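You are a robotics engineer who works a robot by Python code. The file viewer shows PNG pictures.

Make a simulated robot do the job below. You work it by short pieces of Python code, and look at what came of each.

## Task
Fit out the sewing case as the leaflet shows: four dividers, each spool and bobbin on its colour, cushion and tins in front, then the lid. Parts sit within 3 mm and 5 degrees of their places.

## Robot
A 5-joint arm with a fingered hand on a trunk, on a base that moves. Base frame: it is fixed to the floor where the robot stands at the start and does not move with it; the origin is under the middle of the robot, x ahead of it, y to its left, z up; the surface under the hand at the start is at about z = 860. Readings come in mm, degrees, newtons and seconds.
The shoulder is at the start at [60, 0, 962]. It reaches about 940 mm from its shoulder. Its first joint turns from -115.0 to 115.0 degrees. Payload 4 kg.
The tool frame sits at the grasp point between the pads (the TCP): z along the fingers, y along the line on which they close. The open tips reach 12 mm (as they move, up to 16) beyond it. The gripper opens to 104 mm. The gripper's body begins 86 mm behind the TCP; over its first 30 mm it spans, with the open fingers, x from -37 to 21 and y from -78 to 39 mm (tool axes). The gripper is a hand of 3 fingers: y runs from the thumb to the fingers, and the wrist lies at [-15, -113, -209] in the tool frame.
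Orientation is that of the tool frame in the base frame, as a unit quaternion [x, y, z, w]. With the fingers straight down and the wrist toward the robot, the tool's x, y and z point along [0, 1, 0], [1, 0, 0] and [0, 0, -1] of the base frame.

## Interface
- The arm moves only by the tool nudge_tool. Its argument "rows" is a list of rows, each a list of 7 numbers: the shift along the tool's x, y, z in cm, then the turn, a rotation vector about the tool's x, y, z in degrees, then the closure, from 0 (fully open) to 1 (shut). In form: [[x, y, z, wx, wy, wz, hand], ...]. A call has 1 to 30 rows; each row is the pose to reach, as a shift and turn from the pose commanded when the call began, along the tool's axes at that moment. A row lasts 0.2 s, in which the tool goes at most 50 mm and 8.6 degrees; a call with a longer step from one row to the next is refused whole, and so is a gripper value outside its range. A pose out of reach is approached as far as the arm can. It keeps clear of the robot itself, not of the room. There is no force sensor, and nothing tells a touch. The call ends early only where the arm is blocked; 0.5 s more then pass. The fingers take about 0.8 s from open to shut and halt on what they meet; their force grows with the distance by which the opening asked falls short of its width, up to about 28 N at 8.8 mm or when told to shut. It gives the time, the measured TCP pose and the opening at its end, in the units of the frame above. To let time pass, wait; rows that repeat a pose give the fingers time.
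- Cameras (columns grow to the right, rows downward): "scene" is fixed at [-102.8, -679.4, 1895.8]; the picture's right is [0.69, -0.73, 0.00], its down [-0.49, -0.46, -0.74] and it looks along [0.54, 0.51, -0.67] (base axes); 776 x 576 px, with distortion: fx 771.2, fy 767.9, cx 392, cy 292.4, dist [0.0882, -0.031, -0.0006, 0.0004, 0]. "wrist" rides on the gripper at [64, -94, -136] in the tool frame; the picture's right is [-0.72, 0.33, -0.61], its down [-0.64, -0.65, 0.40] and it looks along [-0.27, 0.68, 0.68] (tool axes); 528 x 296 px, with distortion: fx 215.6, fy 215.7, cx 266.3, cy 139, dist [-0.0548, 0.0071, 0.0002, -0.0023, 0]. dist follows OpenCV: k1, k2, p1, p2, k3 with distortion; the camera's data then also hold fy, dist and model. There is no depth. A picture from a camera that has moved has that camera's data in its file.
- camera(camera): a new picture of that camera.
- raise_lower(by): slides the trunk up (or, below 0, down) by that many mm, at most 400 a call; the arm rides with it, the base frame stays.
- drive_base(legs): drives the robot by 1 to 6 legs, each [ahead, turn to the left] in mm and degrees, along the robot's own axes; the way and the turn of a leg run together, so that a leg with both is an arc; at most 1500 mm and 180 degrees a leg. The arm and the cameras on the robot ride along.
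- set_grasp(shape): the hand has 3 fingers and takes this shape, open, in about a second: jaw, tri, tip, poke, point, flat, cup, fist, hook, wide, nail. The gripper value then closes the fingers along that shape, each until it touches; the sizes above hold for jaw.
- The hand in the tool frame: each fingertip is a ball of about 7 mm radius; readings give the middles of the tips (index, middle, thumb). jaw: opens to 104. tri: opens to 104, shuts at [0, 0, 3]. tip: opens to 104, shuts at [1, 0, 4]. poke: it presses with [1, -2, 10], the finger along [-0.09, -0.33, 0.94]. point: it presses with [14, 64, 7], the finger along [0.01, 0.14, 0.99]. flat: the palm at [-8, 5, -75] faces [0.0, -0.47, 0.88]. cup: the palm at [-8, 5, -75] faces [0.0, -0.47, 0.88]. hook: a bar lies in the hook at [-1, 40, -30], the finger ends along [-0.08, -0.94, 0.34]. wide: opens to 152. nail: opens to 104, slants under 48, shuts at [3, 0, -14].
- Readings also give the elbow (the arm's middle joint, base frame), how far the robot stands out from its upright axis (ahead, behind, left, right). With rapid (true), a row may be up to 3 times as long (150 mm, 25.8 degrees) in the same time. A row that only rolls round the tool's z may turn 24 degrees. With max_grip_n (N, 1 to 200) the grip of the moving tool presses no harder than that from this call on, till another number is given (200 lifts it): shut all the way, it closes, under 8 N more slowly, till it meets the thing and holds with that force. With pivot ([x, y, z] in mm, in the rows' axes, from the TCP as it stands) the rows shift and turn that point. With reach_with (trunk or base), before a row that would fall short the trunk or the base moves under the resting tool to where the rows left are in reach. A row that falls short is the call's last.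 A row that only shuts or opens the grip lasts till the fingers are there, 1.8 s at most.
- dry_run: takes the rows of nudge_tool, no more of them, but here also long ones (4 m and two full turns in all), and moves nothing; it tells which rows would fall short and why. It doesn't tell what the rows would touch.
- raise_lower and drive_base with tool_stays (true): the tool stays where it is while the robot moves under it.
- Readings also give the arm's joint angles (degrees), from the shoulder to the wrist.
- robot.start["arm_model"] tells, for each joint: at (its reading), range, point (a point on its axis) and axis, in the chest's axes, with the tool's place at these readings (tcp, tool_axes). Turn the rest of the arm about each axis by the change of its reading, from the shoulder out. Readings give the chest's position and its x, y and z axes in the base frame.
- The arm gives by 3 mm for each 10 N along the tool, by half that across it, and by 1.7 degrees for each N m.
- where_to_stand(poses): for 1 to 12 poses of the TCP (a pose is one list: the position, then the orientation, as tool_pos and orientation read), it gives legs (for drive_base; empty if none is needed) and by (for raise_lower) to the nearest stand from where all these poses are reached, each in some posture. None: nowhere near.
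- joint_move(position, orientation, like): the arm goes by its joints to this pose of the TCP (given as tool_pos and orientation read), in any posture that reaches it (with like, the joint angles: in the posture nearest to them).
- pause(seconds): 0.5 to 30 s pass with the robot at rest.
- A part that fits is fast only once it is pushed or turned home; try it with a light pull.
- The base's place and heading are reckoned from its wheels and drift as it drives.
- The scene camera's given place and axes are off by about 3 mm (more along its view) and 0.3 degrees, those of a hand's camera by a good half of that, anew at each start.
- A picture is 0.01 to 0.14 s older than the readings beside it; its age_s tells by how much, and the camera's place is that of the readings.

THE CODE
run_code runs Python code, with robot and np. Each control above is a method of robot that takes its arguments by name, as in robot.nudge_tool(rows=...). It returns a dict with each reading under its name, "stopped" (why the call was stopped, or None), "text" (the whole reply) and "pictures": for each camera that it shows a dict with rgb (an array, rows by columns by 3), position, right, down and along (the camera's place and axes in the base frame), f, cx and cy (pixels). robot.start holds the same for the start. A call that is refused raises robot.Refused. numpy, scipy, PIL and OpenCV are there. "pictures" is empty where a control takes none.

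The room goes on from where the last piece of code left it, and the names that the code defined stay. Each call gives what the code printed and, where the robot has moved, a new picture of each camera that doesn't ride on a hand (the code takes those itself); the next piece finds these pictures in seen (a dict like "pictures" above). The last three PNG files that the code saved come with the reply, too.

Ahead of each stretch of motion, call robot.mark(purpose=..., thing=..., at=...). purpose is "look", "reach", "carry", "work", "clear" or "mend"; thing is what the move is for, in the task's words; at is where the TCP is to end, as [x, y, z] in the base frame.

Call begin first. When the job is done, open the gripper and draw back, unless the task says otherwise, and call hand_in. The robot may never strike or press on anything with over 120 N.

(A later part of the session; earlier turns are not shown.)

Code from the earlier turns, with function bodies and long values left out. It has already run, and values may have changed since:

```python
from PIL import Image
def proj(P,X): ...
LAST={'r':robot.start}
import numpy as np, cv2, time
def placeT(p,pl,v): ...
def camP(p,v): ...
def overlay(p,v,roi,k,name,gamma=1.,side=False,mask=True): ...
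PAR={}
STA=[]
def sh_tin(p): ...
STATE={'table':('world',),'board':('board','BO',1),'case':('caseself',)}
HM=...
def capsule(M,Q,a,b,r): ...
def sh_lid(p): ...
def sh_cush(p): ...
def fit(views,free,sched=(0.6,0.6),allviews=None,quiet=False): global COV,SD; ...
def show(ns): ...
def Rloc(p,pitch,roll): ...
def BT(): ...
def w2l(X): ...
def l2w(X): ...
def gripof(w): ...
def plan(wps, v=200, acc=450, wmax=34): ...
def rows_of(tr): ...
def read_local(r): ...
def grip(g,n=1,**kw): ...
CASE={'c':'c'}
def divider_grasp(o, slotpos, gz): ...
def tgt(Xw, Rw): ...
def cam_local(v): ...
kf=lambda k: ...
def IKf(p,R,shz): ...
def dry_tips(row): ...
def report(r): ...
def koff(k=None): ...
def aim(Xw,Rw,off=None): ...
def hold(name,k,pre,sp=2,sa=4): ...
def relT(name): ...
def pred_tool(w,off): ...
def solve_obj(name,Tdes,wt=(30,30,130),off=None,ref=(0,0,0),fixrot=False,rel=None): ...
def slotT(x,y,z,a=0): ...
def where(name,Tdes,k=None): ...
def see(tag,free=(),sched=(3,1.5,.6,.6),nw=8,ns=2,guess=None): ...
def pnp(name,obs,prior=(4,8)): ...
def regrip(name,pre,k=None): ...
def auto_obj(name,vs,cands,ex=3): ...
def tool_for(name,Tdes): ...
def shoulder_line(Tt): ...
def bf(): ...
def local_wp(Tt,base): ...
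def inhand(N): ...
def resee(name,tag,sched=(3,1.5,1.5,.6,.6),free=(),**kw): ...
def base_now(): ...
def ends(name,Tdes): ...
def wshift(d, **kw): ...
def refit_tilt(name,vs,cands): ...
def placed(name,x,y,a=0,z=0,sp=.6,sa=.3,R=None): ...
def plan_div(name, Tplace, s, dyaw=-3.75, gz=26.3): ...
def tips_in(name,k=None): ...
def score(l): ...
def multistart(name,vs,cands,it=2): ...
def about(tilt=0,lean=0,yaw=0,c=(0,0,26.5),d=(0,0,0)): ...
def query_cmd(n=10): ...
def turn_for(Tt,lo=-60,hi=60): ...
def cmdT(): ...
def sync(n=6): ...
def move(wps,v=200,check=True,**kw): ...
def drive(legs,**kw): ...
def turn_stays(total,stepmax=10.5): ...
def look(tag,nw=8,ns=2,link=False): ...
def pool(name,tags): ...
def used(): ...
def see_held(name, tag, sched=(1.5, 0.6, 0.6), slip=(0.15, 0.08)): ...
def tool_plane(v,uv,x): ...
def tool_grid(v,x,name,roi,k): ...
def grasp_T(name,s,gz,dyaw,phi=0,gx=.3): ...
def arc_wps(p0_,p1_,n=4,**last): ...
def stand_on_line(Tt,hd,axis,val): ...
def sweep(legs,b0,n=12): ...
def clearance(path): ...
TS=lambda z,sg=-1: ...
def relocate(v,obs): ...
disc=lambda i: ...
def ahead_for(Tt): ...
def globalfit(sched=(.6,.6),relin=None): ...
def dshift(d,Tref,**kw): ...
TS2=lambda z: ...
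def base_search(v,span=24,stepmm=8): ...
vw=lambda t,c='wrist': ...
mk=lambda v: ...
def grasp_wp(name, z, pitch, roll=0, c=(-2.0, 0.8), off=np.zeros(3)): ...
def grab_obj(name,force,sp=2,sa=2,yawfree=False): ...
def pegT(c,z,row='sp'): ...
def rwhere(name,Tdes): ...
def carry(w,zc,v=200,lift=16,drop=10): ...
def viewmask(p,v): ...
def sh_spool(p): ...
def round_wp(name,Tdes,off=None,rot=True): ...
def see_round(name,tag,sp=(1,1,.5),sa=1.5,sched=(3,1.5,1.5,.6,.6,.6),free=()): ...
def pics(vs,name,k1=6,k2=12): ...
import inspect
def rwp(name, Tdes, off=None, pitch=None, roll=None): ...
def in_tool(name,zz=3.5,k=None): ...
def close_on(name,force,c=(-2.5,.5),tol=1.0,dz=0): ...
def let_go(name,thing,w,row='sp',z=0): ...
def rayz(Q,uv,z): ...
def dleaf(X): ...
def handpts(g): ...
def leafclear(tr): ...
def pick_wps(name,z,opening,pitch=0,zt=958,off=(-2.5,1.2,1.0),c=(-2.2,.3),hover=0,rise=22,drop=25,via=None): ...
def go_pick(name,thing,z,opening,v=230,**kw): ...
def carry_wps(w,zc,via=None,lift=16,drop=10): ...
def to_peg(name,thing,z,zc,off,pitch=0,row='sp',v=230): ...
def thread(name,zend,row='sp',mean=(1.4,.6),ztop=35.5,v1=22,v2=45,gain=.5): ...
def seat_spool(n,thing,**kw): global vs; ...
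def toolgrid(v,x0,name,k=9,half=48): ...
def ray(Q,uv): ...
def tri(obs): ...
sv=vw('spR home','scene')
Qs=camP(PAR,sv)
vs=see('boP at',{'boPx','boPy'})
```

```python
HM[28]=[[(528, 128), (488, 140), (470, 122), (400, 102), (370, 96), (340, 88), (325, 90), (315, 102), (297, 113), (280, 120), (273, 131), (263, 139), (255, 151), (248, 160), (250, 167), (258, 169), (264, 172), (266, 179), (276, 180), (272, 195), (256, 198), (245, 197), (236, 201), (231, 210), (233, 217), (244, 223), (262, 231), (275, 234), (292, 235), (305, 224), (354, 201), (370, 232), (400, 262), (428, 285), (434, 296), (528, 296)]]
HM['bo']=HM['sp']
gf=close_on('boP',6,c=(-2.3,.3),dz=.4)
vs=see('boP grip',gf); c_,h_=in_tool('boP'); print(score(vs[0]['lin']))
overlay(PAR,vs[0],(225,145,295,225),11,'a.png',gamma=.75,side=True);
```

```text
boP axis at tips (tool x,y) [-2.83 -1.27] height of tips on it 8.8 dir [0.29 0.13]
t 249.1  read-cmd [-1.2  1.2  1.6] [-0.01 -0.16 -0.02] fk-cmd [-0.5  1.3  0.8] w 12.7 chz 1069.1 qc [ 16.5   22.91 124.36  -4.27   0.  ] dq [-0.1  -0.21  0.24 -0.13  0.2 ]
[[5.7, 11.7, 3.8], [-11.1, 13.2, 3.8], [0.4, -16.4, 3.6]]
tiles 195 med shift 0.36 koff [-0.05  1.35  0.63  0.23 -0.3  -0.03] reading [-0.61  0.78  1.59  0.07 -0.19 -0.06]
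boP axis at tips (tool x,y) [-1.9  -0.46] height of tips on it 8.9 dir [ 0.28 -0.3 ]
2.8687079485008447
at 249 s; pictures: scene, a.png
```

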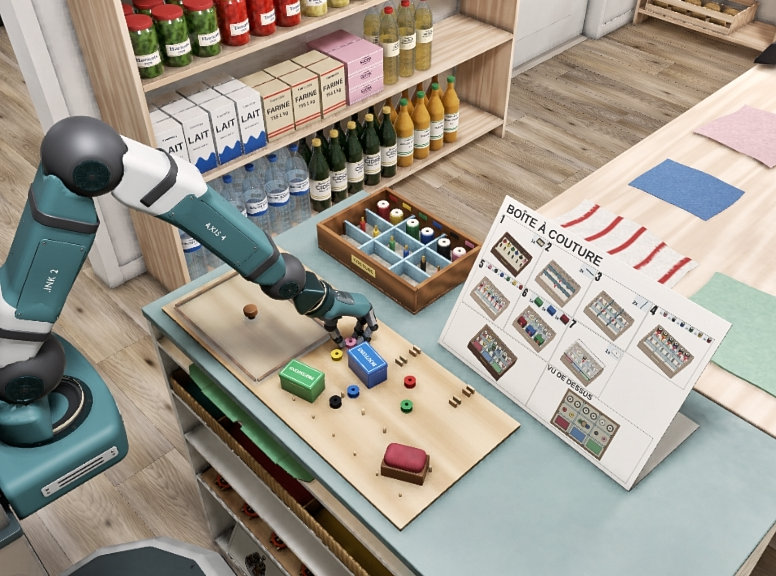

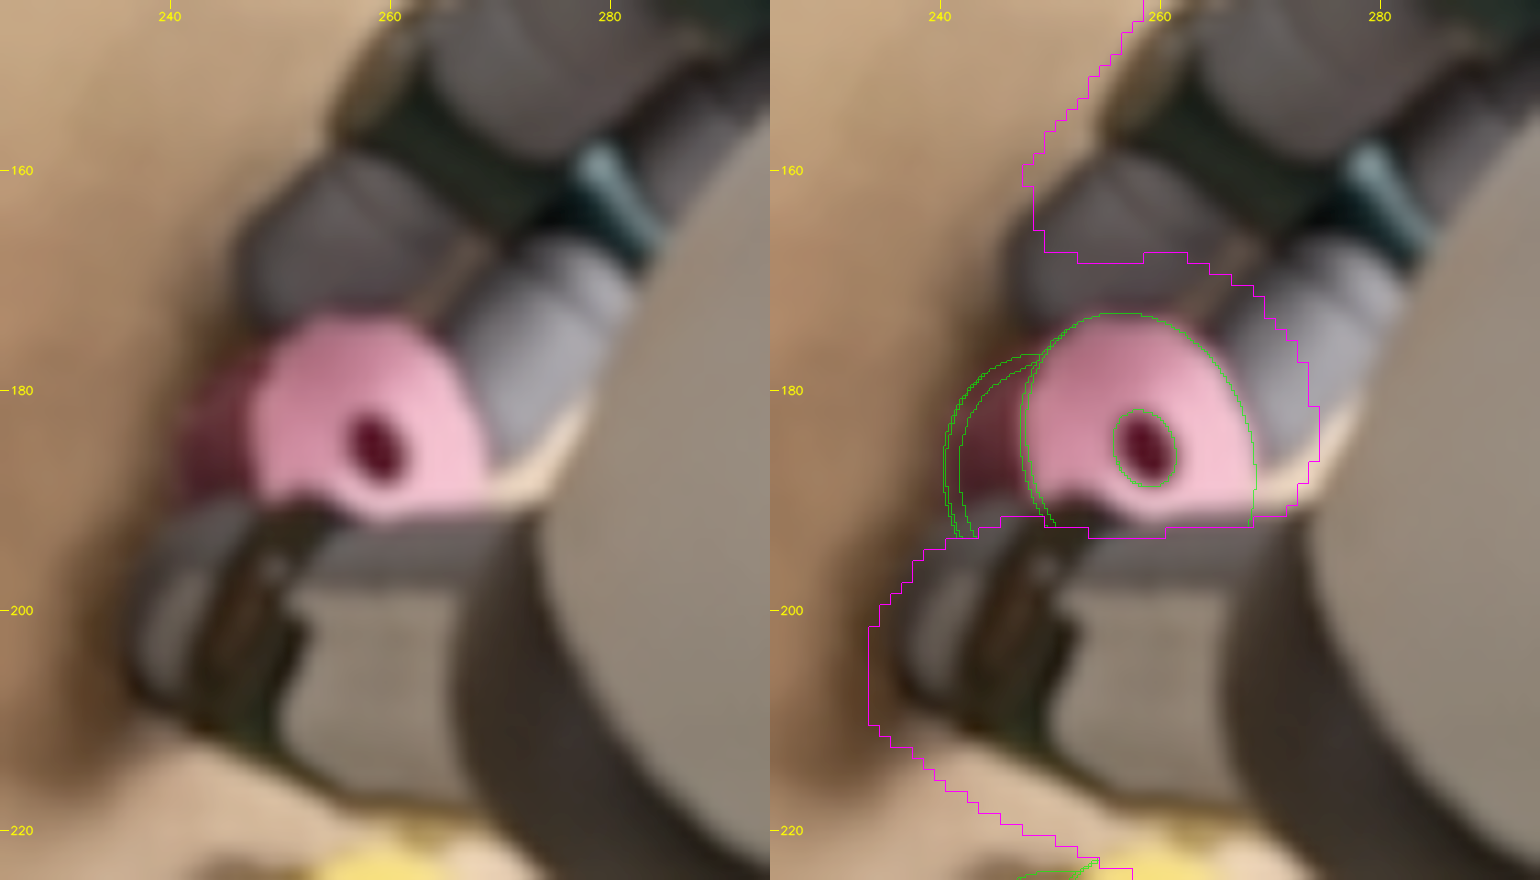

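```python
HM['bo']=[[(528, 128), (488, 140), (470, 122), (400, 102), (370, 96), (340, 88), (325, 90), (315, 102), (297,113),(280,121),(272,132),(262,140),(254,154),(246,164),(245,168),(252,168),(259,168),(266,171),(272,178),(274,190),(258,191),(253,189),(245,190),(238,195),(235,204),(238,211),(256,218),(268,220),(275,227),(290,230),(305,223), (354, 201), (370, 232), (400, 262), (428, 285), (434, 296), (528, 296)]]
def bpics(vs,name):
    X=placeT(PAR,STATE[name],vs[0])[:3,3]; u=proj(camP(PAR,vs[1]),X+[0,0,5]).astype(int)
    a=overlay(PAR,vs[0],(210,145,298,233),8,None,gamma=.75,side=True); b=overlay(PAR,vs[1],(u[0]-22,u[1]-18,u[0]+22,u[1]+18),16,None,gamma=.75,side=True)
    Image.fromarray(np.concatenate([a,b],0)).save('a.png')
w=to_peg('boP','pink bobbin',45,952,(1.6,.3,.3),row='bo')
vs=see_round('boP','boP over',sa=2); rwhere('boP',pegT('P',0,'bo')); in_tool('boP'); bpics(vs,'boP')
```

```text
via None leaflet clearance 80 lean [-0.24  0.34]
t 252.0  read-cmd [-1.8  1.  -0.7] [ 0.08 -0.25 -0.13] fk-cmd [-1.5  0.8 -0.7] w 11.1 chz 1069.1 qc [ 9.33 50.78 64.79 27.44  0.  ] dq [-0.03 -0.38  0.91 -0.74  0.2 ]
tiles 346 med shift 0.30 koff [ 0.5   0.54 -1.26  0.24 -0.15 -0.12] reading [-1.49  0.66 -0.47  0.1  -0.24 -0.15]
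in-hand change [-0.36  0.26 -0.01  1.26 -0.35] sd [0.34 0.39 0.38 1.37 1.39] score 2.78
boP bottom centre [-1.46  0.52 43.42] axis lean x,y deg [-0.51 -1.19]
boP axis at tips (tool x,y) [-2.   -0.87] height of tips on it 8.9 dir [-1.02 -0.16]
at 252 s; pictures: scene, a.png
```

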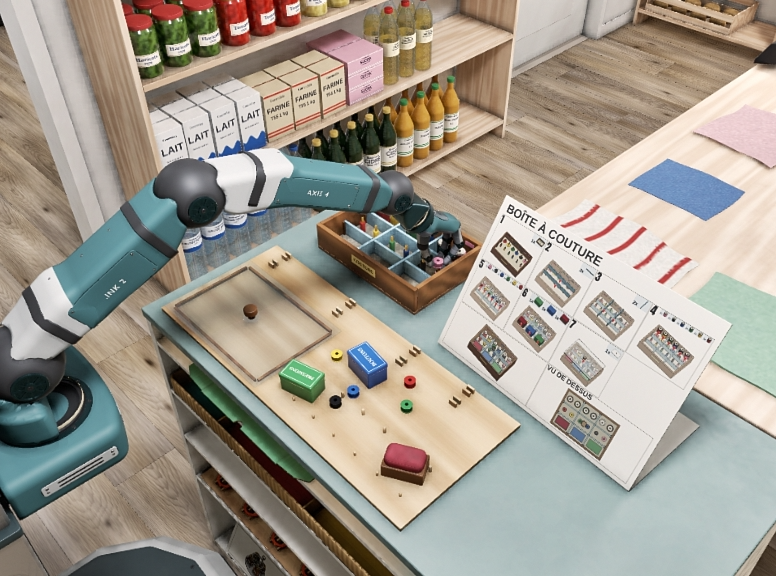

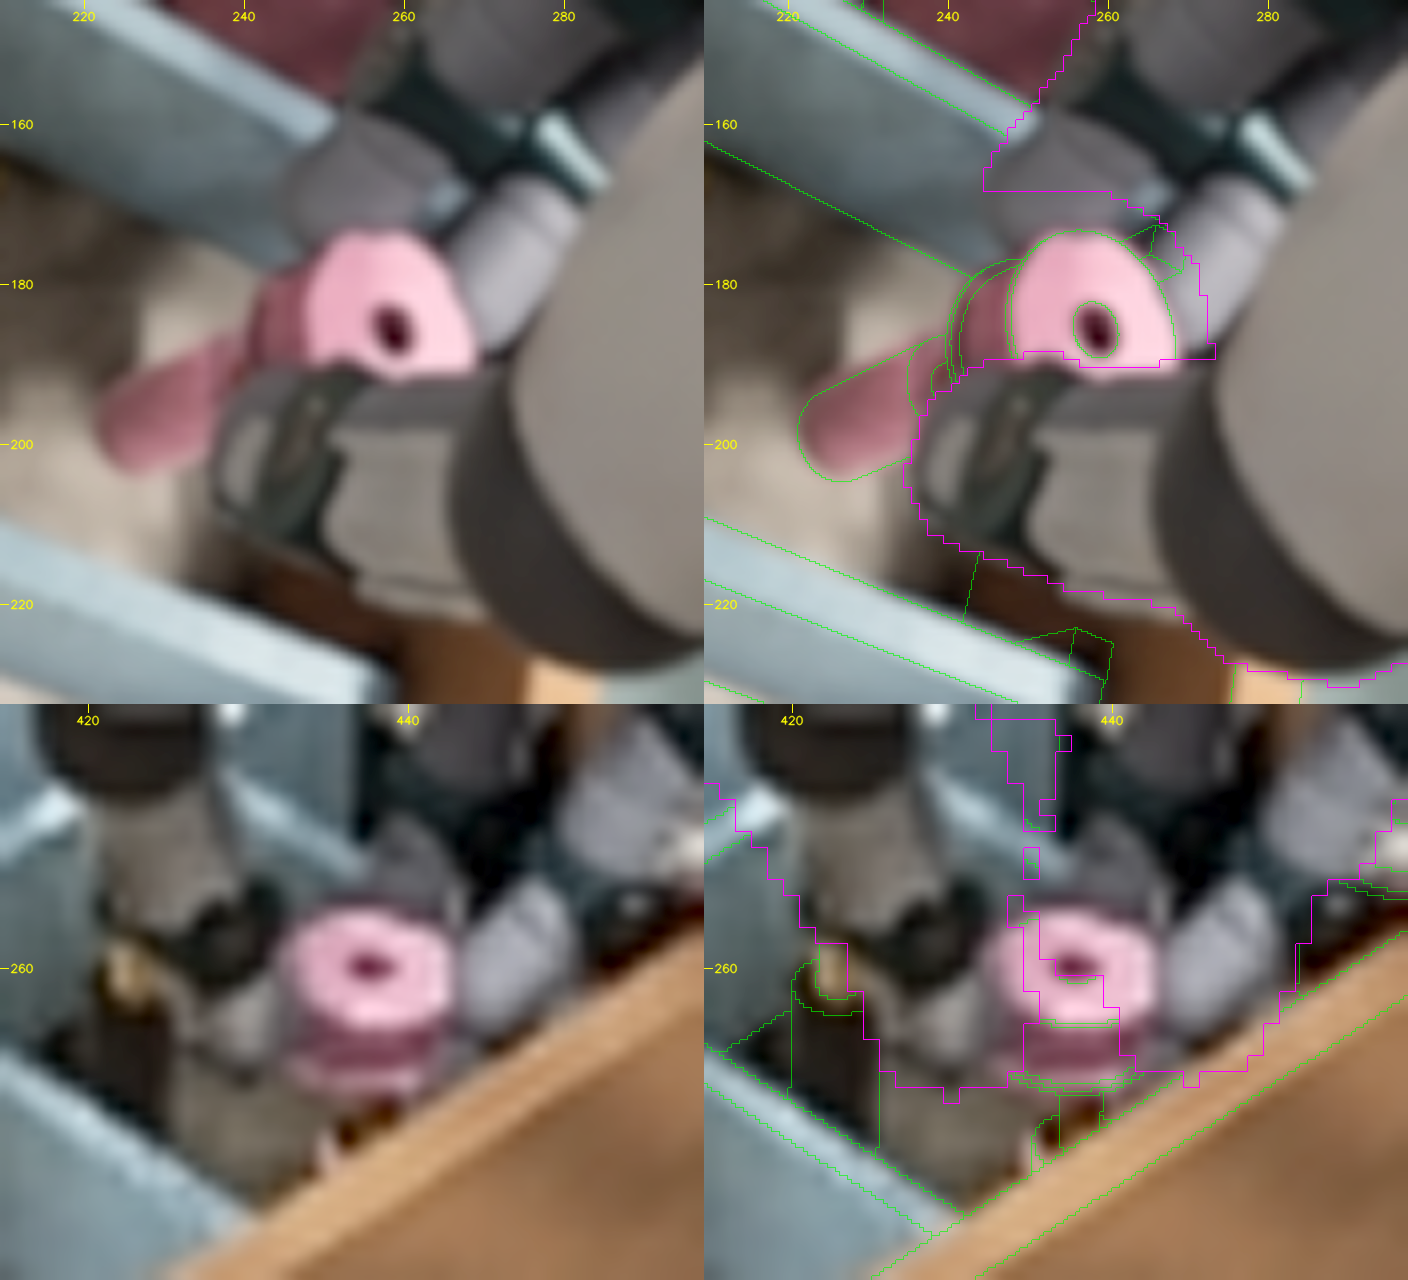

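```python
def hole_uv(v,name,ztop=11.7,rad=None):
    Q=camP(PAR,v); X=(placeT(PAR,STATE[name],v)@[0,0,ztop,1])[:3]; u=proj(Q,X); u0=u.copy()
    g=v['P']['f32'].mean(2); rad=rad or (2.6 if v['cam']=='scene' else 4.2); yy,xx=np.mgrid[:g.shape[0],:g.shape[1]]
    for i in range(6):
        w=np.exp(-.5*((xx-u[0])**2+(yy-u[1])**2)/(rad*.55)**2); m=np.hypot(xx-u[0],yy-u[1])<rad
        top=np.percentile(g[m],85); a=np.clip(top-g,0,None)**2*w*m; u=np.array([(a*xx).sum(),(a*yy).sum()])/a.sum()
    return u,u-u0
def hole_check(vs,name):
    o=[hole_uv(v,name) for v in vs]; X,res=tri([(v,tuple(a[0])) for v,a in zip(vs,o)]); X=X+[0,0,PAR['zb']]
    e=(np.linalg.inv(pegT(name[2],0,'bo'))@np.r_[X,1])[:3]-[0,0,11.7]
    print('hole px off model: wrist',o[0][1].round(2),'scene',o[1][1].round(2),'triangulated rel. pin',e.round(2),res); return e
hole_check(vs,'boP')
for t in('boP at','boP grip'):
    v2=[vw(t),vw(t,'scene')]; st=STATE['boP']; STATE['boP']=v2[0]['state']['boP']; print(t,[hole_uv(v,'boP')[1].round(2) for v in v2]); STATE['boP']=st
```

```text
hole px off model: wrist [0.09 0.1 ] scene [-0.29 -0.08] triangulated rel. pin [-1.98  0.49 43.85] [0.14, 0.14]
boP at [array([-0.02,  0.07]), array([ 0.07, -0.25])]
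boP grip [array([ 0.07, -0.01]), array([-0.28, -0.7 ])]
at 252 s; pictures: none, as the robot has not moved
```

```python
move([wshift([1.6,-.5,-1.2],blend=1,v=12),wshift([1.6,-.5,-7.2],v=14)])
vs=see_round('boP','boP in',sp=(.6,.6,1.5),sa=3); rwhere('boP',pegT('P',0,'bo')); in_tool('boP'); hole_check(vs,'boP'); bpics(vs,'boP')
```

```text
t 253.1  read-cmd [0.  0.1 0.2] [ 0.07 -0.25 -0.12] fk-cmd [-0.5  0.8 -0.3] w 11.4 chz 1069.1 qc [ 9.34 51.63 64.44 26.94 -0.  ] dq [-0.04 -0.23  0.56 -0.54  0.2 ]
tiles 343 med shift 0.28 koff [ 1.39  0.01 -0.59  0.2  -0.12 -0.13] reading [-0.37 -0.13  0.26  0.08 -0.27 -0.17]
in-hand change [ 0.04  0.14 -0.16 -0.38  0.11] sd [0.38 0.47 0.56 1.81 1.65] score 2.73
boP bottom centre [ 1.02 -0.4  36.74] axis lean x,y deg [-0.45 -0.76]
boP axis at tips (tool x,y) [-1.78 -0.89] height of tips on it 9.0 dir [-0.62 -0.2 ]
hole px off model: wrist [0.03 0.06] scene [-0.46 -0.35] triangulated rel. pin [2.600e-01 2.000e-02 3.775e+01] [0.07, 0.07]
at 253 s; pictures: scene, a.png
```

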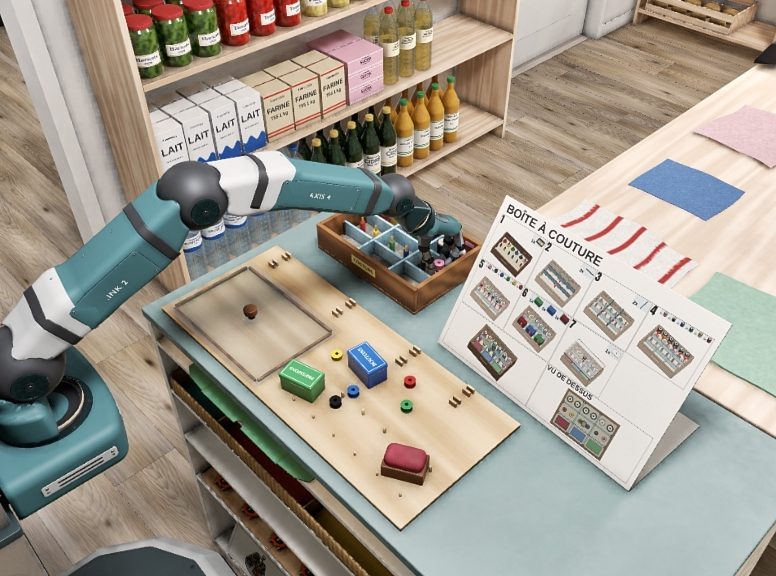

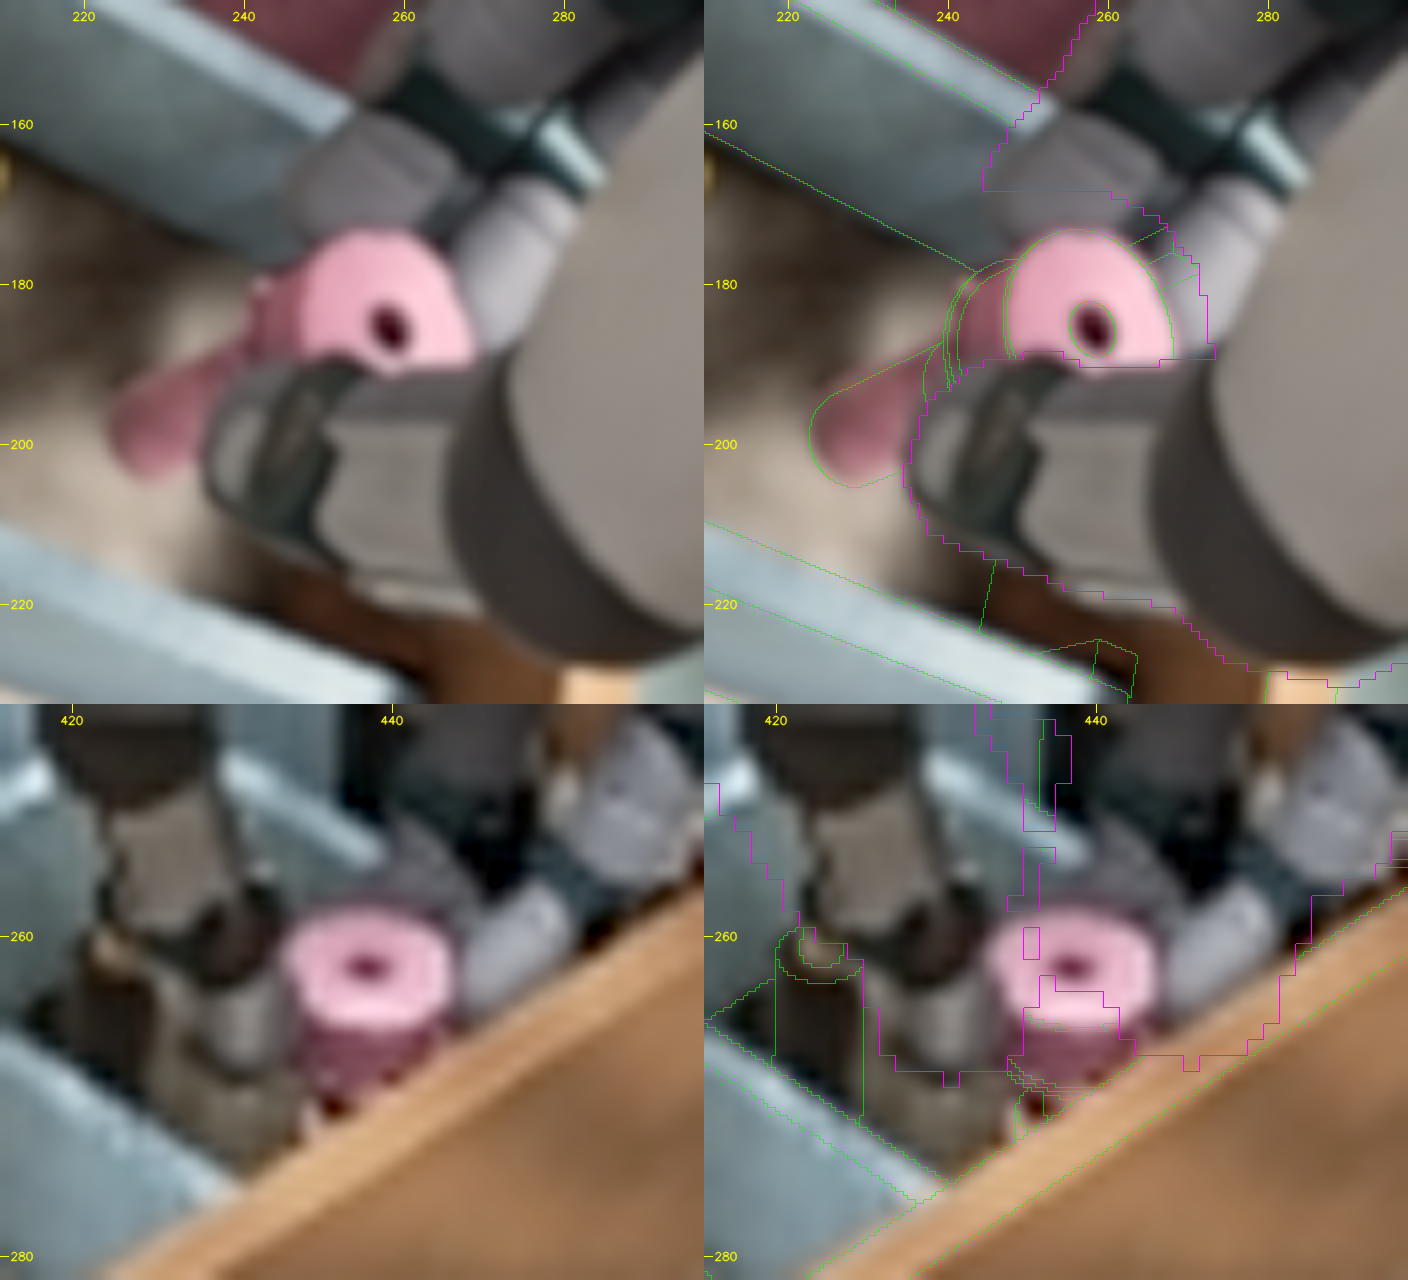

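```python
move([wshift([-.5,.3,-9.6])],v=30)
vs=see_round('boP','boP on',sp=(.6,.6,1.5),sa=3); E=rwhere('boP',pegT('P',0,'bo')); in_tool('boP'); hole_check(vs,'boP')
print(PAR.get('bh'),[ (k,round(PAR[k],2)) for k in PAR if k[0] in 'bq' and len(k)<=4][:30])
if abs(E[2,3]-27)<1.8 and np.hypot(*E[:2,3])<1.8: vs=let_go('boP','pink bobbin',23.5,row='bo',z=26.1)
bpics(vs,'boP')
```

```text
t 254.0  read-cmd [-1.4  0.8  1.6] [-0.   -0.17 -0.06] fk-cmd [-0.5  0.6  0.6] w 11.3 chz 1069.1 qc [ 9.32 52.23 64.95 25.82  0.  ] dq [-0.02 -0.33  0.65 -0.62  0.2 ]
tiles 346 med shift 0.27 koff [ 1.17  0.57 -0.11  0.2  -0.14 -0.09] reading [-0.8   0.41  1.46  0.07 -0.33 -0.13]
in-hand change [ 0.14  0.05  0.44 -0.8   1.3 ] sd [0.44 0.5  0.72 2.19 2.01] score 2.76
boP bottom centre [ 0.45  0.53 28.05] axis lean x,y deg [0.67 0.26]
boP axis at tips (tool x,y) [-1.5  -0.65] height of tips on it 8.6 dir [0.61 0.71]
hole px off model: wrist [-0.97 -0.69] scene [-0.34 -0.14] triangulated rel. pin [ 0.77  1.56 27.85] [0.11, 0.11]
None [('bx', np.float64(-0.2)), ('boPx', np.float64(562.19)), ('boPy', np.float64(48.03)), ('boYx', np.float64(523.13)), ('boYy', np.float64(46.0)), ('boBx', np.float64(483.06)), ('boBy', np.float64(-35.92)), ('boKx', np.float64(446.39)), ('boKy', np.float64(-30.12)), ('boRx', np.float64(565.68)), ('boRy', np.float64(-92.64)), ('boGx', np.float64(521.36)), ('boGy', np.float64(-125.06))]
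t 255.2  read-cmd [-1.6  1.2  1.7] [ 0.   -0.16 -0.07] fk-cmd [-1.1  0.7 -0.2] w 24.2 chz 1069.1 qc [ 9.32 52.23 64.95 25.82  0.  ] dq [-0.02 -0.33  0.75 -0.62  0.2 ]
[[6.5, 18.7, 3.6], [-11.1, 20.2, 4.0], [-0.4, -20.2, 2.7]]
tiles 348 med shift 0.34 koff [ 0.63  1.    0.13  0.14 -0.34 -0.03] reading [-1.19  0.6   1.13  0.07 -0.28 -0.11]
pboP_0 0.45(0.31), pboP_1 0.52(0.27), pboP_2 0.11(0.36), pboP_3 -0.03(0.91), pboP_4 -0.22(0.88), pboP_5 0.02(0.99)
score 2.89
at 255 s; pictures: scene, a.png
```

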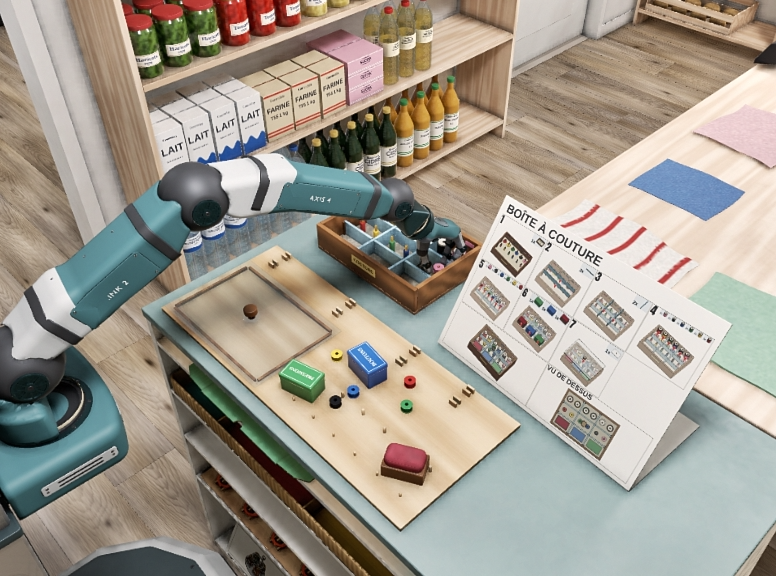

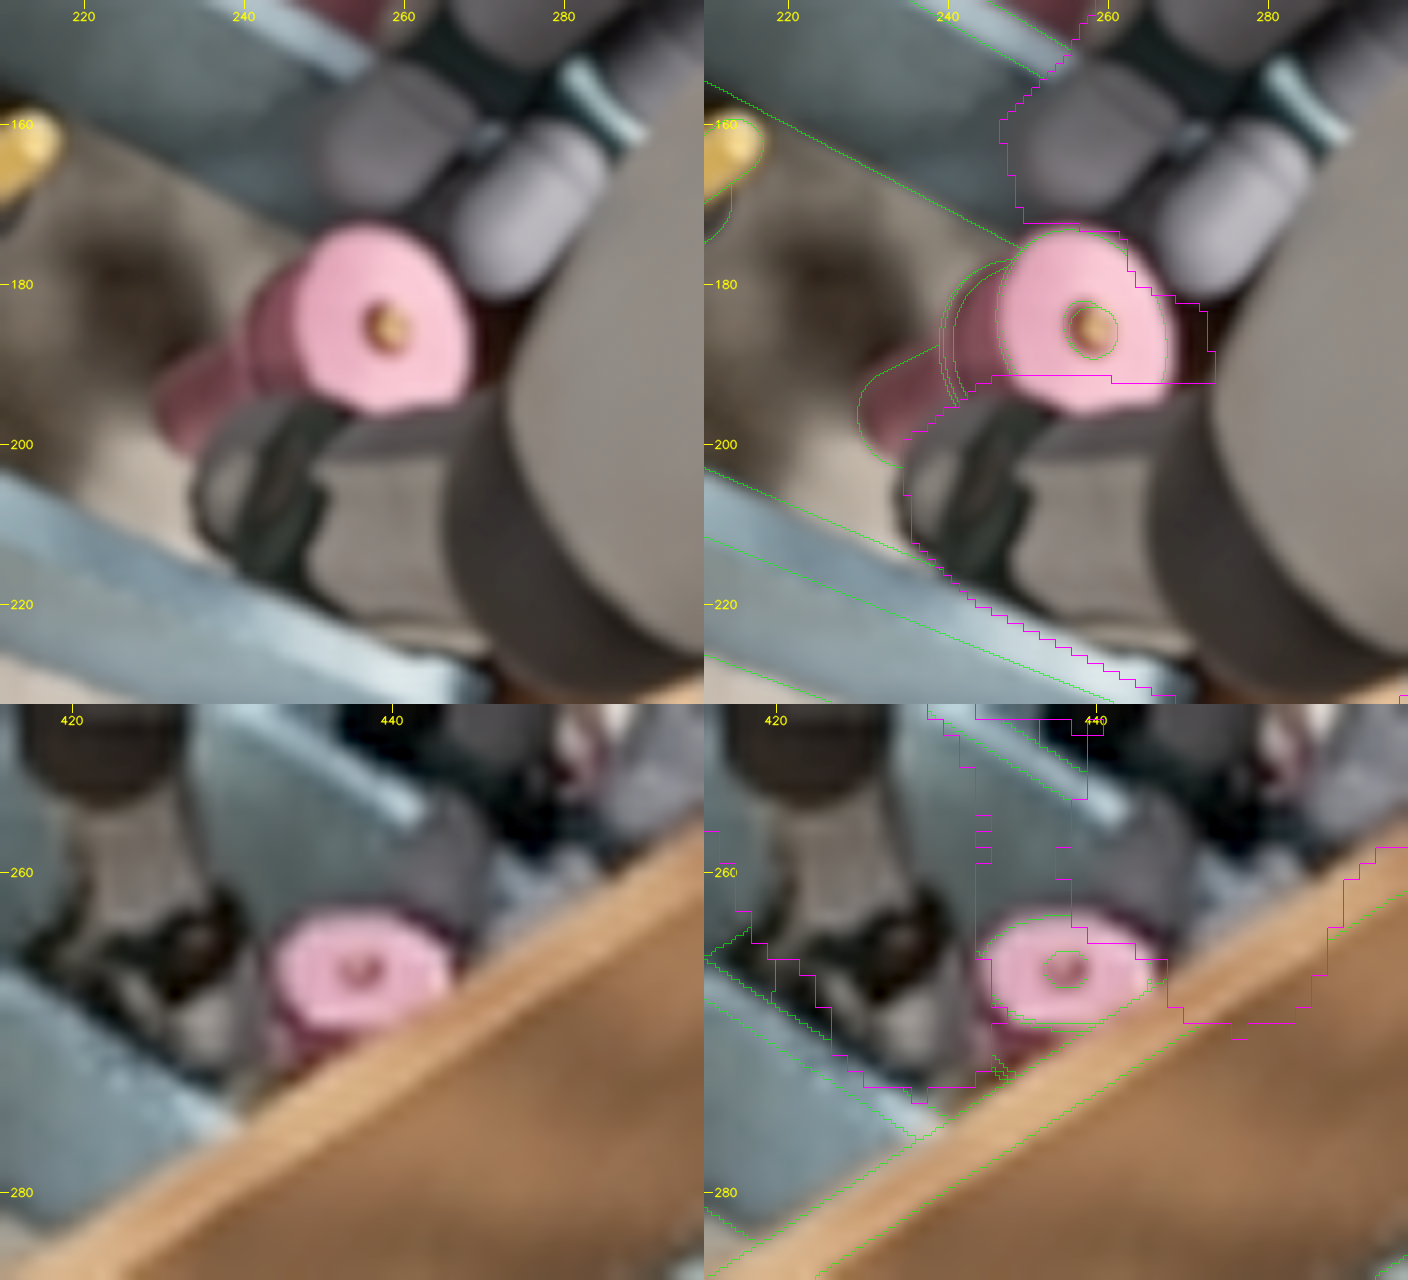

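```python
w=go_pick('boY','yellow bobbin',9.2,31,off=(-.6,1.0,.9),c=(-2.3,-.2),zt=953,drop=20)
vs=see('boY at',{'boYx','boYy'}); c_,h_=in_tool('boY'); show(['boYx','boYy']); print(score(vs[0]['lin'])); pics(vs,'boY')
```

```text
via None leaflet clearance 80
t 258.7  read-cmd [-2.1  0.9  0.6] [ 0.01  0.01 -0.09] fk-cmd [-0.7  0.3  1.1] w 29.8 chz 1069.2 qc [ 18.49  18.95 131.08  -7.04   0.  ] dq [ 0.01 -0.25  0.22 -0.06  0.1 ]
tiles 162 med shift 0.32 koff [-1.55  0.89  0.86  0.05 -0.07 -0.08] reading [-1.23  0.02  1.1   0.03 -0.1  -0.07]
boY axis at tips (tool x,y) [-1.93  0.67] height of tips on it 9.2 dir [0.07 0.05]
boYx 523.12(0.06), boYy 45.96(0.06)
2.8039598770737055
at 259 s; pictures: scene, a.png
```

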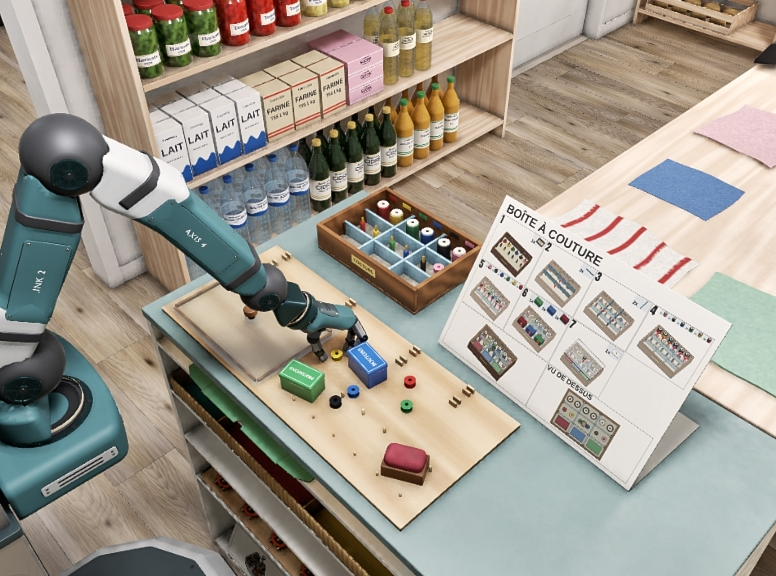

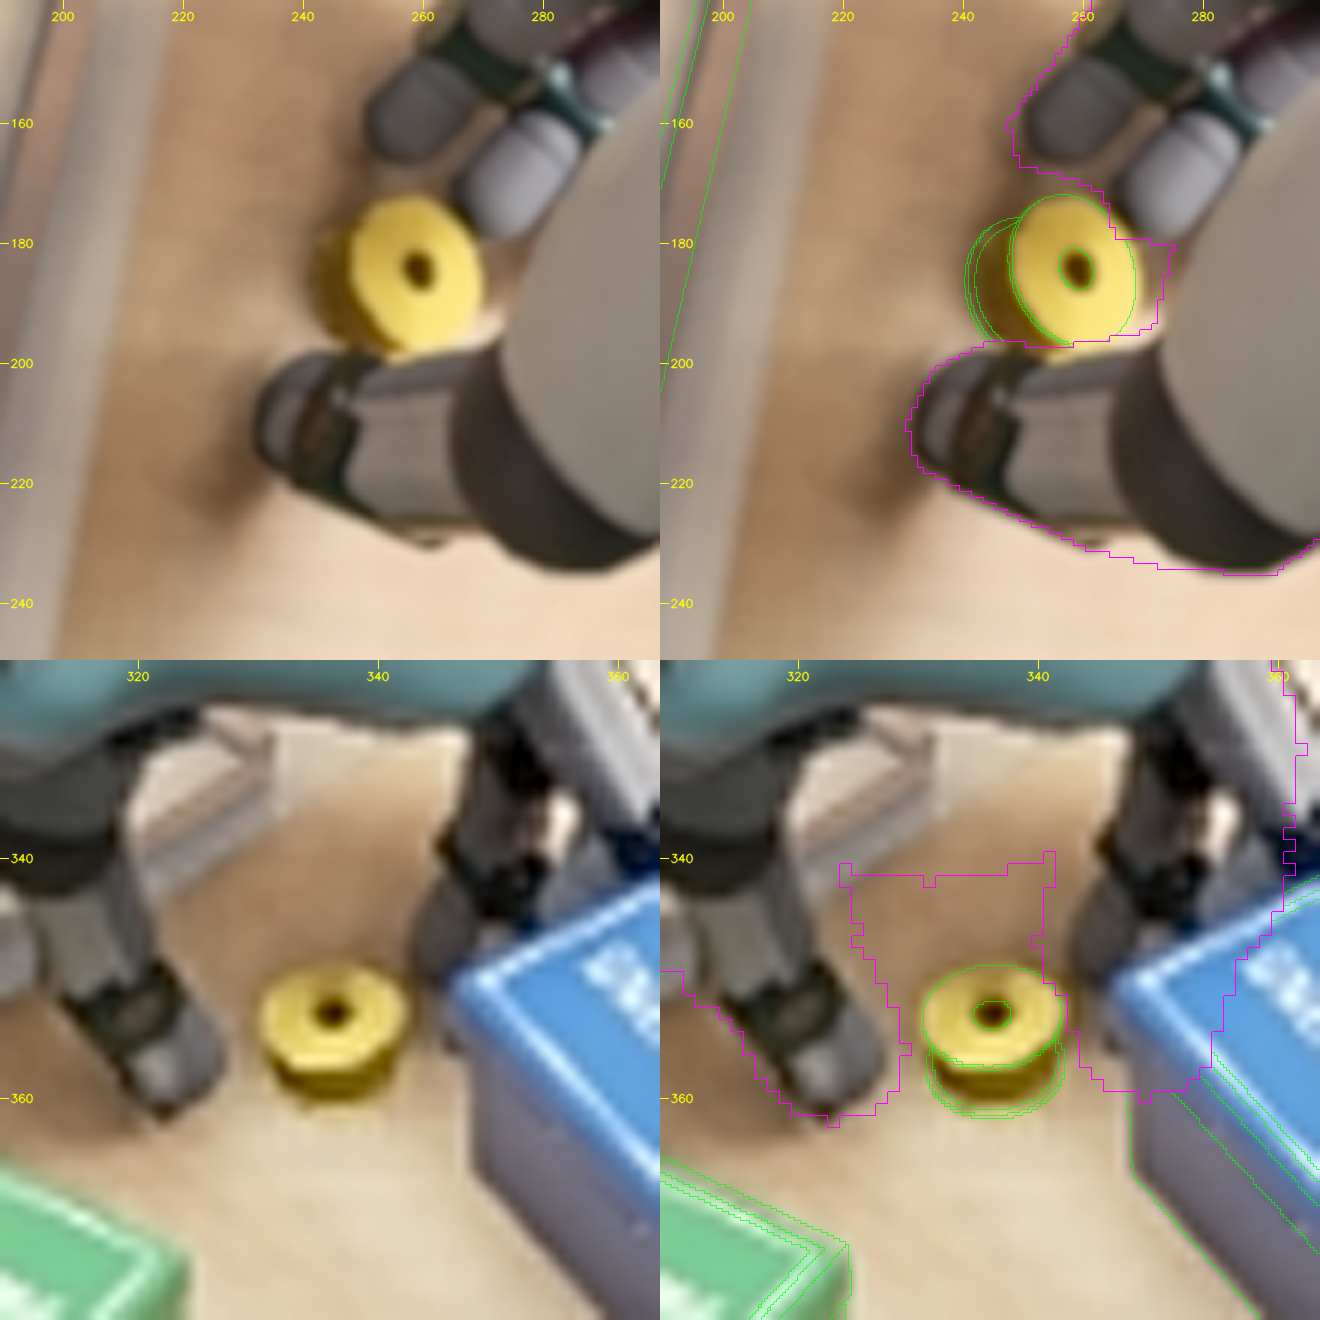

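```python
def fetch_bobbin(n,thing,off=(1.0,.5,-.6)):
    global vs
    c_,h_=in_tool(n)
    gf=close_on(n,6,c=(-2.3,-.2),dz=float(np.clip(h_-8.6,-1.5,2.5)),tol=1.2)
    vs=see(n+' grip',gf); c_,h_=in_tool(n)
    assert 9<LAST['r']['width']<17 and abs(c_[0]+2.3)<2.5 and score(vs[0]['lin'])<3.3
    to_peg(n,thing,44.5,952,off,row='bo')
    vs=see_round(n,n+' over',sa=2); rwhere(n,pegT(n[2],0,'bo')); in_tool(n); hole_check(vs,n); bpics(vs,n)
def bpics(vs,name):
    X=placeT(PAR,STATE[name],vs[0])[:3,3]; u=proj(camP(PAR,vs[1]),X+[0,0,5]).astype(int)
    a=overlay(PAR,vs[0],(215,150,290,225),8,None,gamma=.75,side=True); b=overlay(PAR,vs[1],(u[0]-20,u[1]-16,u[0]+20,u[1]+16),15,None,gamma=.75,side=True)
    Image.fromarray(np.concatenate([a,b],0)).save('a.png')
fetch_bobbin('boY','yellow bobbin')
```

```text
boY axis at tips (tool x,y) [-1.93  0.67] height of tips on it 9.2 dir [0.07 0.05]
boY axis at tips (tool x,y) [-1.93  0.67] height of tips on it 9.2 dir [0.07 0.05]
t 259.6  read-cmd [-2.3  1.5  0.7] [ 0.1   0.08 -0.09] fk-cmd [-1.5  1.4  0.4] w 13.2 chz 1069.1 qc [ 18.49  18.94 131.08  -7.02   0.  ] dq [-0.09 -0.24  0.22  0.22  0.1 ]
[[6.7, 12.1, 4.6], [-10.7, 13.9, 4.1], [-0.2, -17.0, 2.9]]
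tiles 164 med shift 0.30 koff [-1.71  1.23  1.01  0.2   0.09 -0.02] reading [-1.47  1.21  0.75  0.09  0.07 -0.02]
boY axis at tips (tool x,y) [-2.26 -0.5 ] height of tips on it 8.8 dir [-0.01 -0.42]
via None leaflet clearance 158 lean [-0.42 -0.03]
t 262.8  read-cmd [-2.5  0.4  0.4] [-0.02  0.32 -0.09] fk-cmd [-2.   0.1 -1.6] w 14.3 chz 1069.1 qc [-5.   48.85 68.3  25.85 -0.  ] dq [ 0.   -0.15  0.5  -0.15  0.2 ]
tiles 235 med shift 0.37 koff [ 0.47  0.64 -1.31  0.17  0.23 -0.11] reading [-2.09 -0.31 -0.64  0.13  0.17 -0.14]
in-hand change [ 0.19 -1.11  0.06  1.61  0.45] sd [0.41 0.43 0.45 1.59 1.65] score 2.94
boY bottom centre [ 0.09 -0.7  43.84] axis lean x,y deg [ 0.93 -1.44]
boY axis at tips (tool x,y) [-3.39  0.28] height of tips on it 8.7 dir [-1.29  0.65]
hole px off model: wrist [0.06 0.24] scene [-0.22 -0.07] triangulated rel. pin [-0.21 -0.89 44.25] [0.04, 0.04]
at 263 s; pictures: scene, a.png
```

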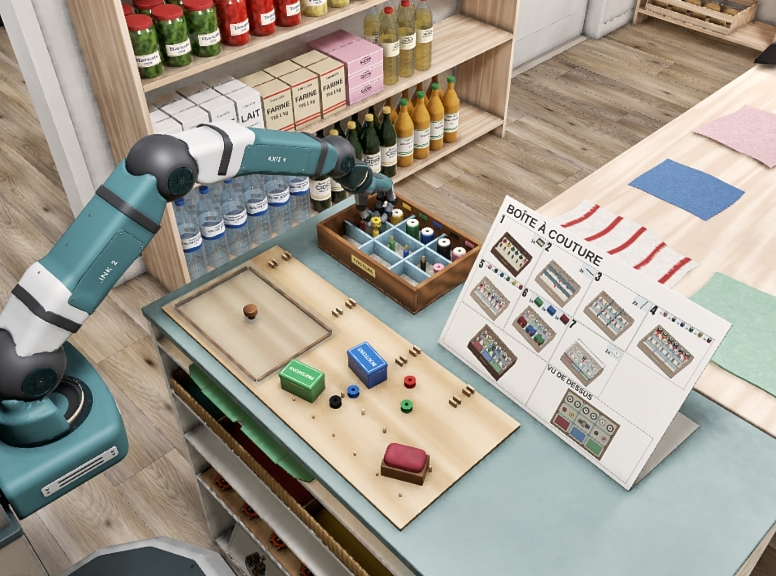

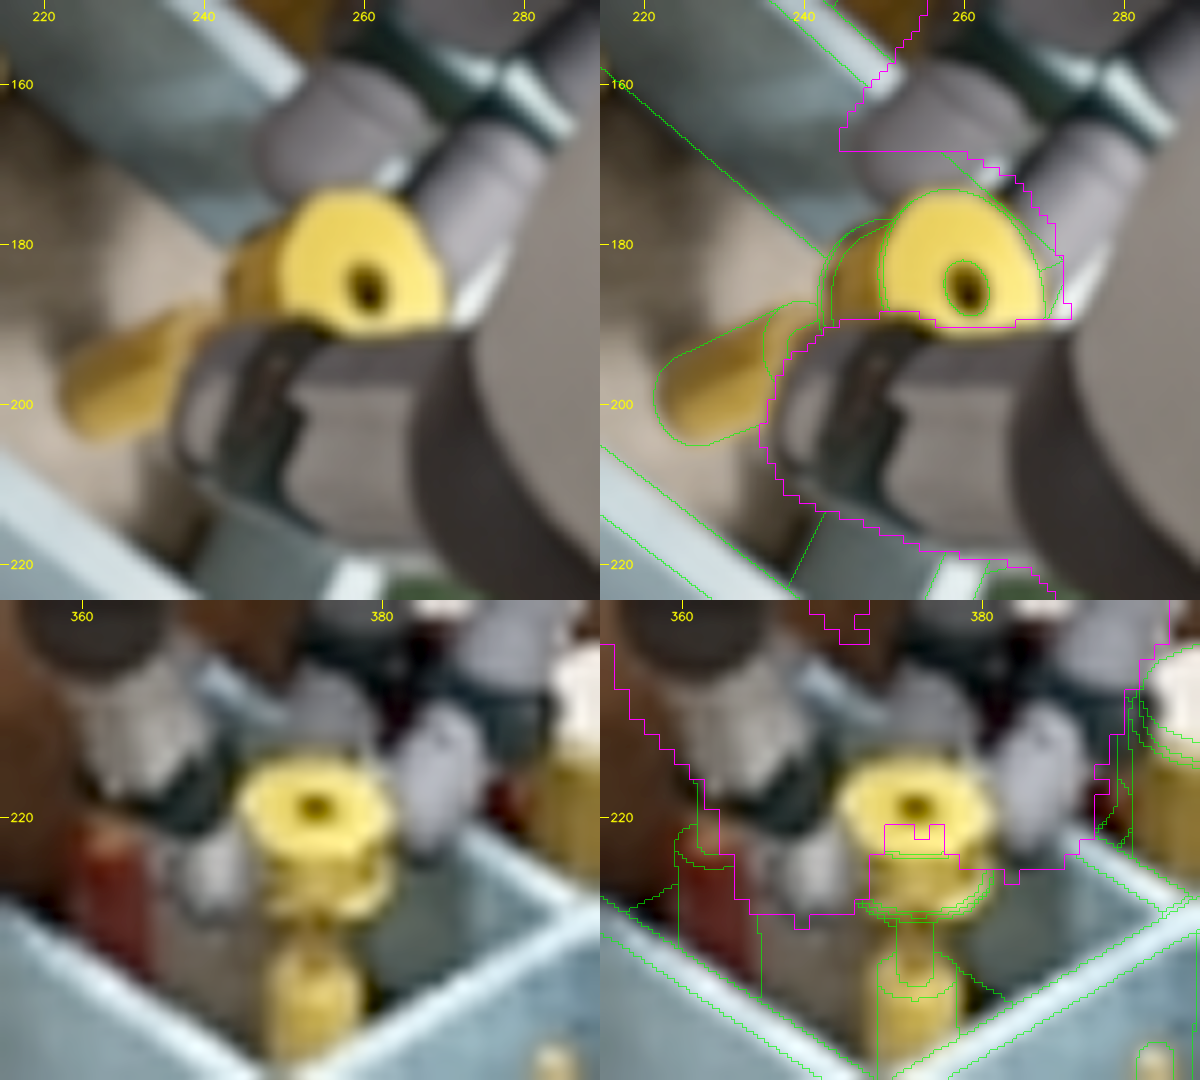

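```python
def seat_bobbin(n,thing,mean=(1.0,.5),gain=.35):
    global vs
    pe=lambda:(np.linalg.inv(pegT(n[2],0,'bo'))@placeT(PAR,STATE[n],dict(k=len(STA)-1,case=CASE['c'])))[:3,3]
    b=pe(); d=-b[:2]+gain*(koff()[:2]-mean)+[.15,0]; _,h0=in_tool(n); print('correction',d.round(2))
    move([wshift([d[0],d[1],min(-.8,42.3-b[2])],blend=1,v=13),wshift([d[0],d[1],36-b[2]],v=16)])
    vs=see_round(n,n+' in',sp=(.6,.6,1.5),sa=3); E=rwhere(n,pegT(n[2],0,'bo')); _,h1=in_tool(n); b=pe()
    if not(b[2]<38.2 and abs(h1-h0)<1.3 and np.hypot(*b[:2])<1.8 and score(vs[0]['lin'])<3.3): print('CHECK'); bpics(vs,n); return
    move([wshift([-.5*b[0],-.5*b[1],26.3-b[2]])],v=30)
    vs=see_round(n,n+' on',sp=(.6,.6,1.5),sa=3); E=rwhere(n,pegT(n[2],0,'bo')); in_tool(n)
    if abs(E[2,3]-26.8)<2 and np.hypot(*E[:2,3])<1.8: vs=let_go(n,thing,23.5,row='bo',z=26.1)
    bpics(vs,n)
seat_bobbin('boY','yellow bobbin')
```

```text
boY axis at tips (tool x,y) [-3.39  0.28] height of tips on it 8.7 dir [-1.29  0.65]
correction [-0.13  0.75]
t 263.7  read-cmd [-0.4 -1.2  1.1] [ 0.07  0.24 -0.15] fk-cmd [-0.7  0.7  1.3] w 14.5 chz 1069.1 qc [-5.06 49.42 68.6  24.98  0.  ] dq [-0.04 -0.22  0.2   0.02  0.2 ]
tiles 240 med shift 0.37 koff [ 1.34  1.07  0.55  0.18  0.12 -0.16] reading [-0.68 -0.11  1.21  0.11 -0.   -0.2 ]
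in-hand change [ 0.04  0.07 -0.24  0.8  -0.22] sd [0.42 0.48 0.64 1.93 1.86] score 2.89
boY bottom centre [ 0.87  0.54 37.62] axis lean x,y deg [ 0.98 -2.26]
boY axis at tips (tool x,y) [-3.43  0.31] height of tips on it 9.0 dir [-2.11  0.77]
t 264.6  read-cmd [-2.1  1.  -0.1] [ 0.07  0.25 -0.13] fk-cmd [-1.6  1.  -0. ] w 14.3 chz 1069.2 qc [-5.04 50.22 69.1  23.68 -0.  ] dq [-0.06 -0.22  0.4  -0.08  0.3 ]
tiles 236 med shift 0.38 koff [ 0.78  1.5  -0.02  0.22  0.17 -0.12] reading [-1.94  0.35  0.29  0.13  0.14 -0.18]
in-hand change [ 0.14 -0.05  0.56 -0.59 -0.12] sd [0.45 0.49 0.69 1.95 2.01] score 2.86
boY bottom centre [ 0.04  0.72 26.28] axis lean x,y deg [ 0.66 -1.83]
boY axis at tips (tool x,y) [-3.35  0.41] height of tips on it 8.4 dir [-1.63  0.42]
t 266.1  read-cmd [-1.9 -0.6  0.7] [ 0.17  0.02 -0.21] fk-cmd [-1.6  1.   0.7] w 20.5 chz 1069.2 qc [-5.04 50.22 69.1  23.68 -0.  ] dq [-0.06 -0.32  0.5  -0.18  0.3 ]
[[6.3, 16.7, 4.6], [-10.2, 17.5, 4.0], [0.3, -18.9, 2.1]]
tiles 233 med shift 0.50 koff [ 0.34  1.25  0.79  0.26  0.   -0.2 ] reading [-1.86 -0.14  0.98  0.14  0.03 -0.19]
pboY_0 0.01(0.55), pboY_1 0.04(0.40), pboY_2 0.04(0.74), pboY_3 -0.12(0.94), pboY_4 0.18(0.93), pboY_5 -0.08(1.00)
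score 3.03
at 266 s; pictures: scene, a.png
```

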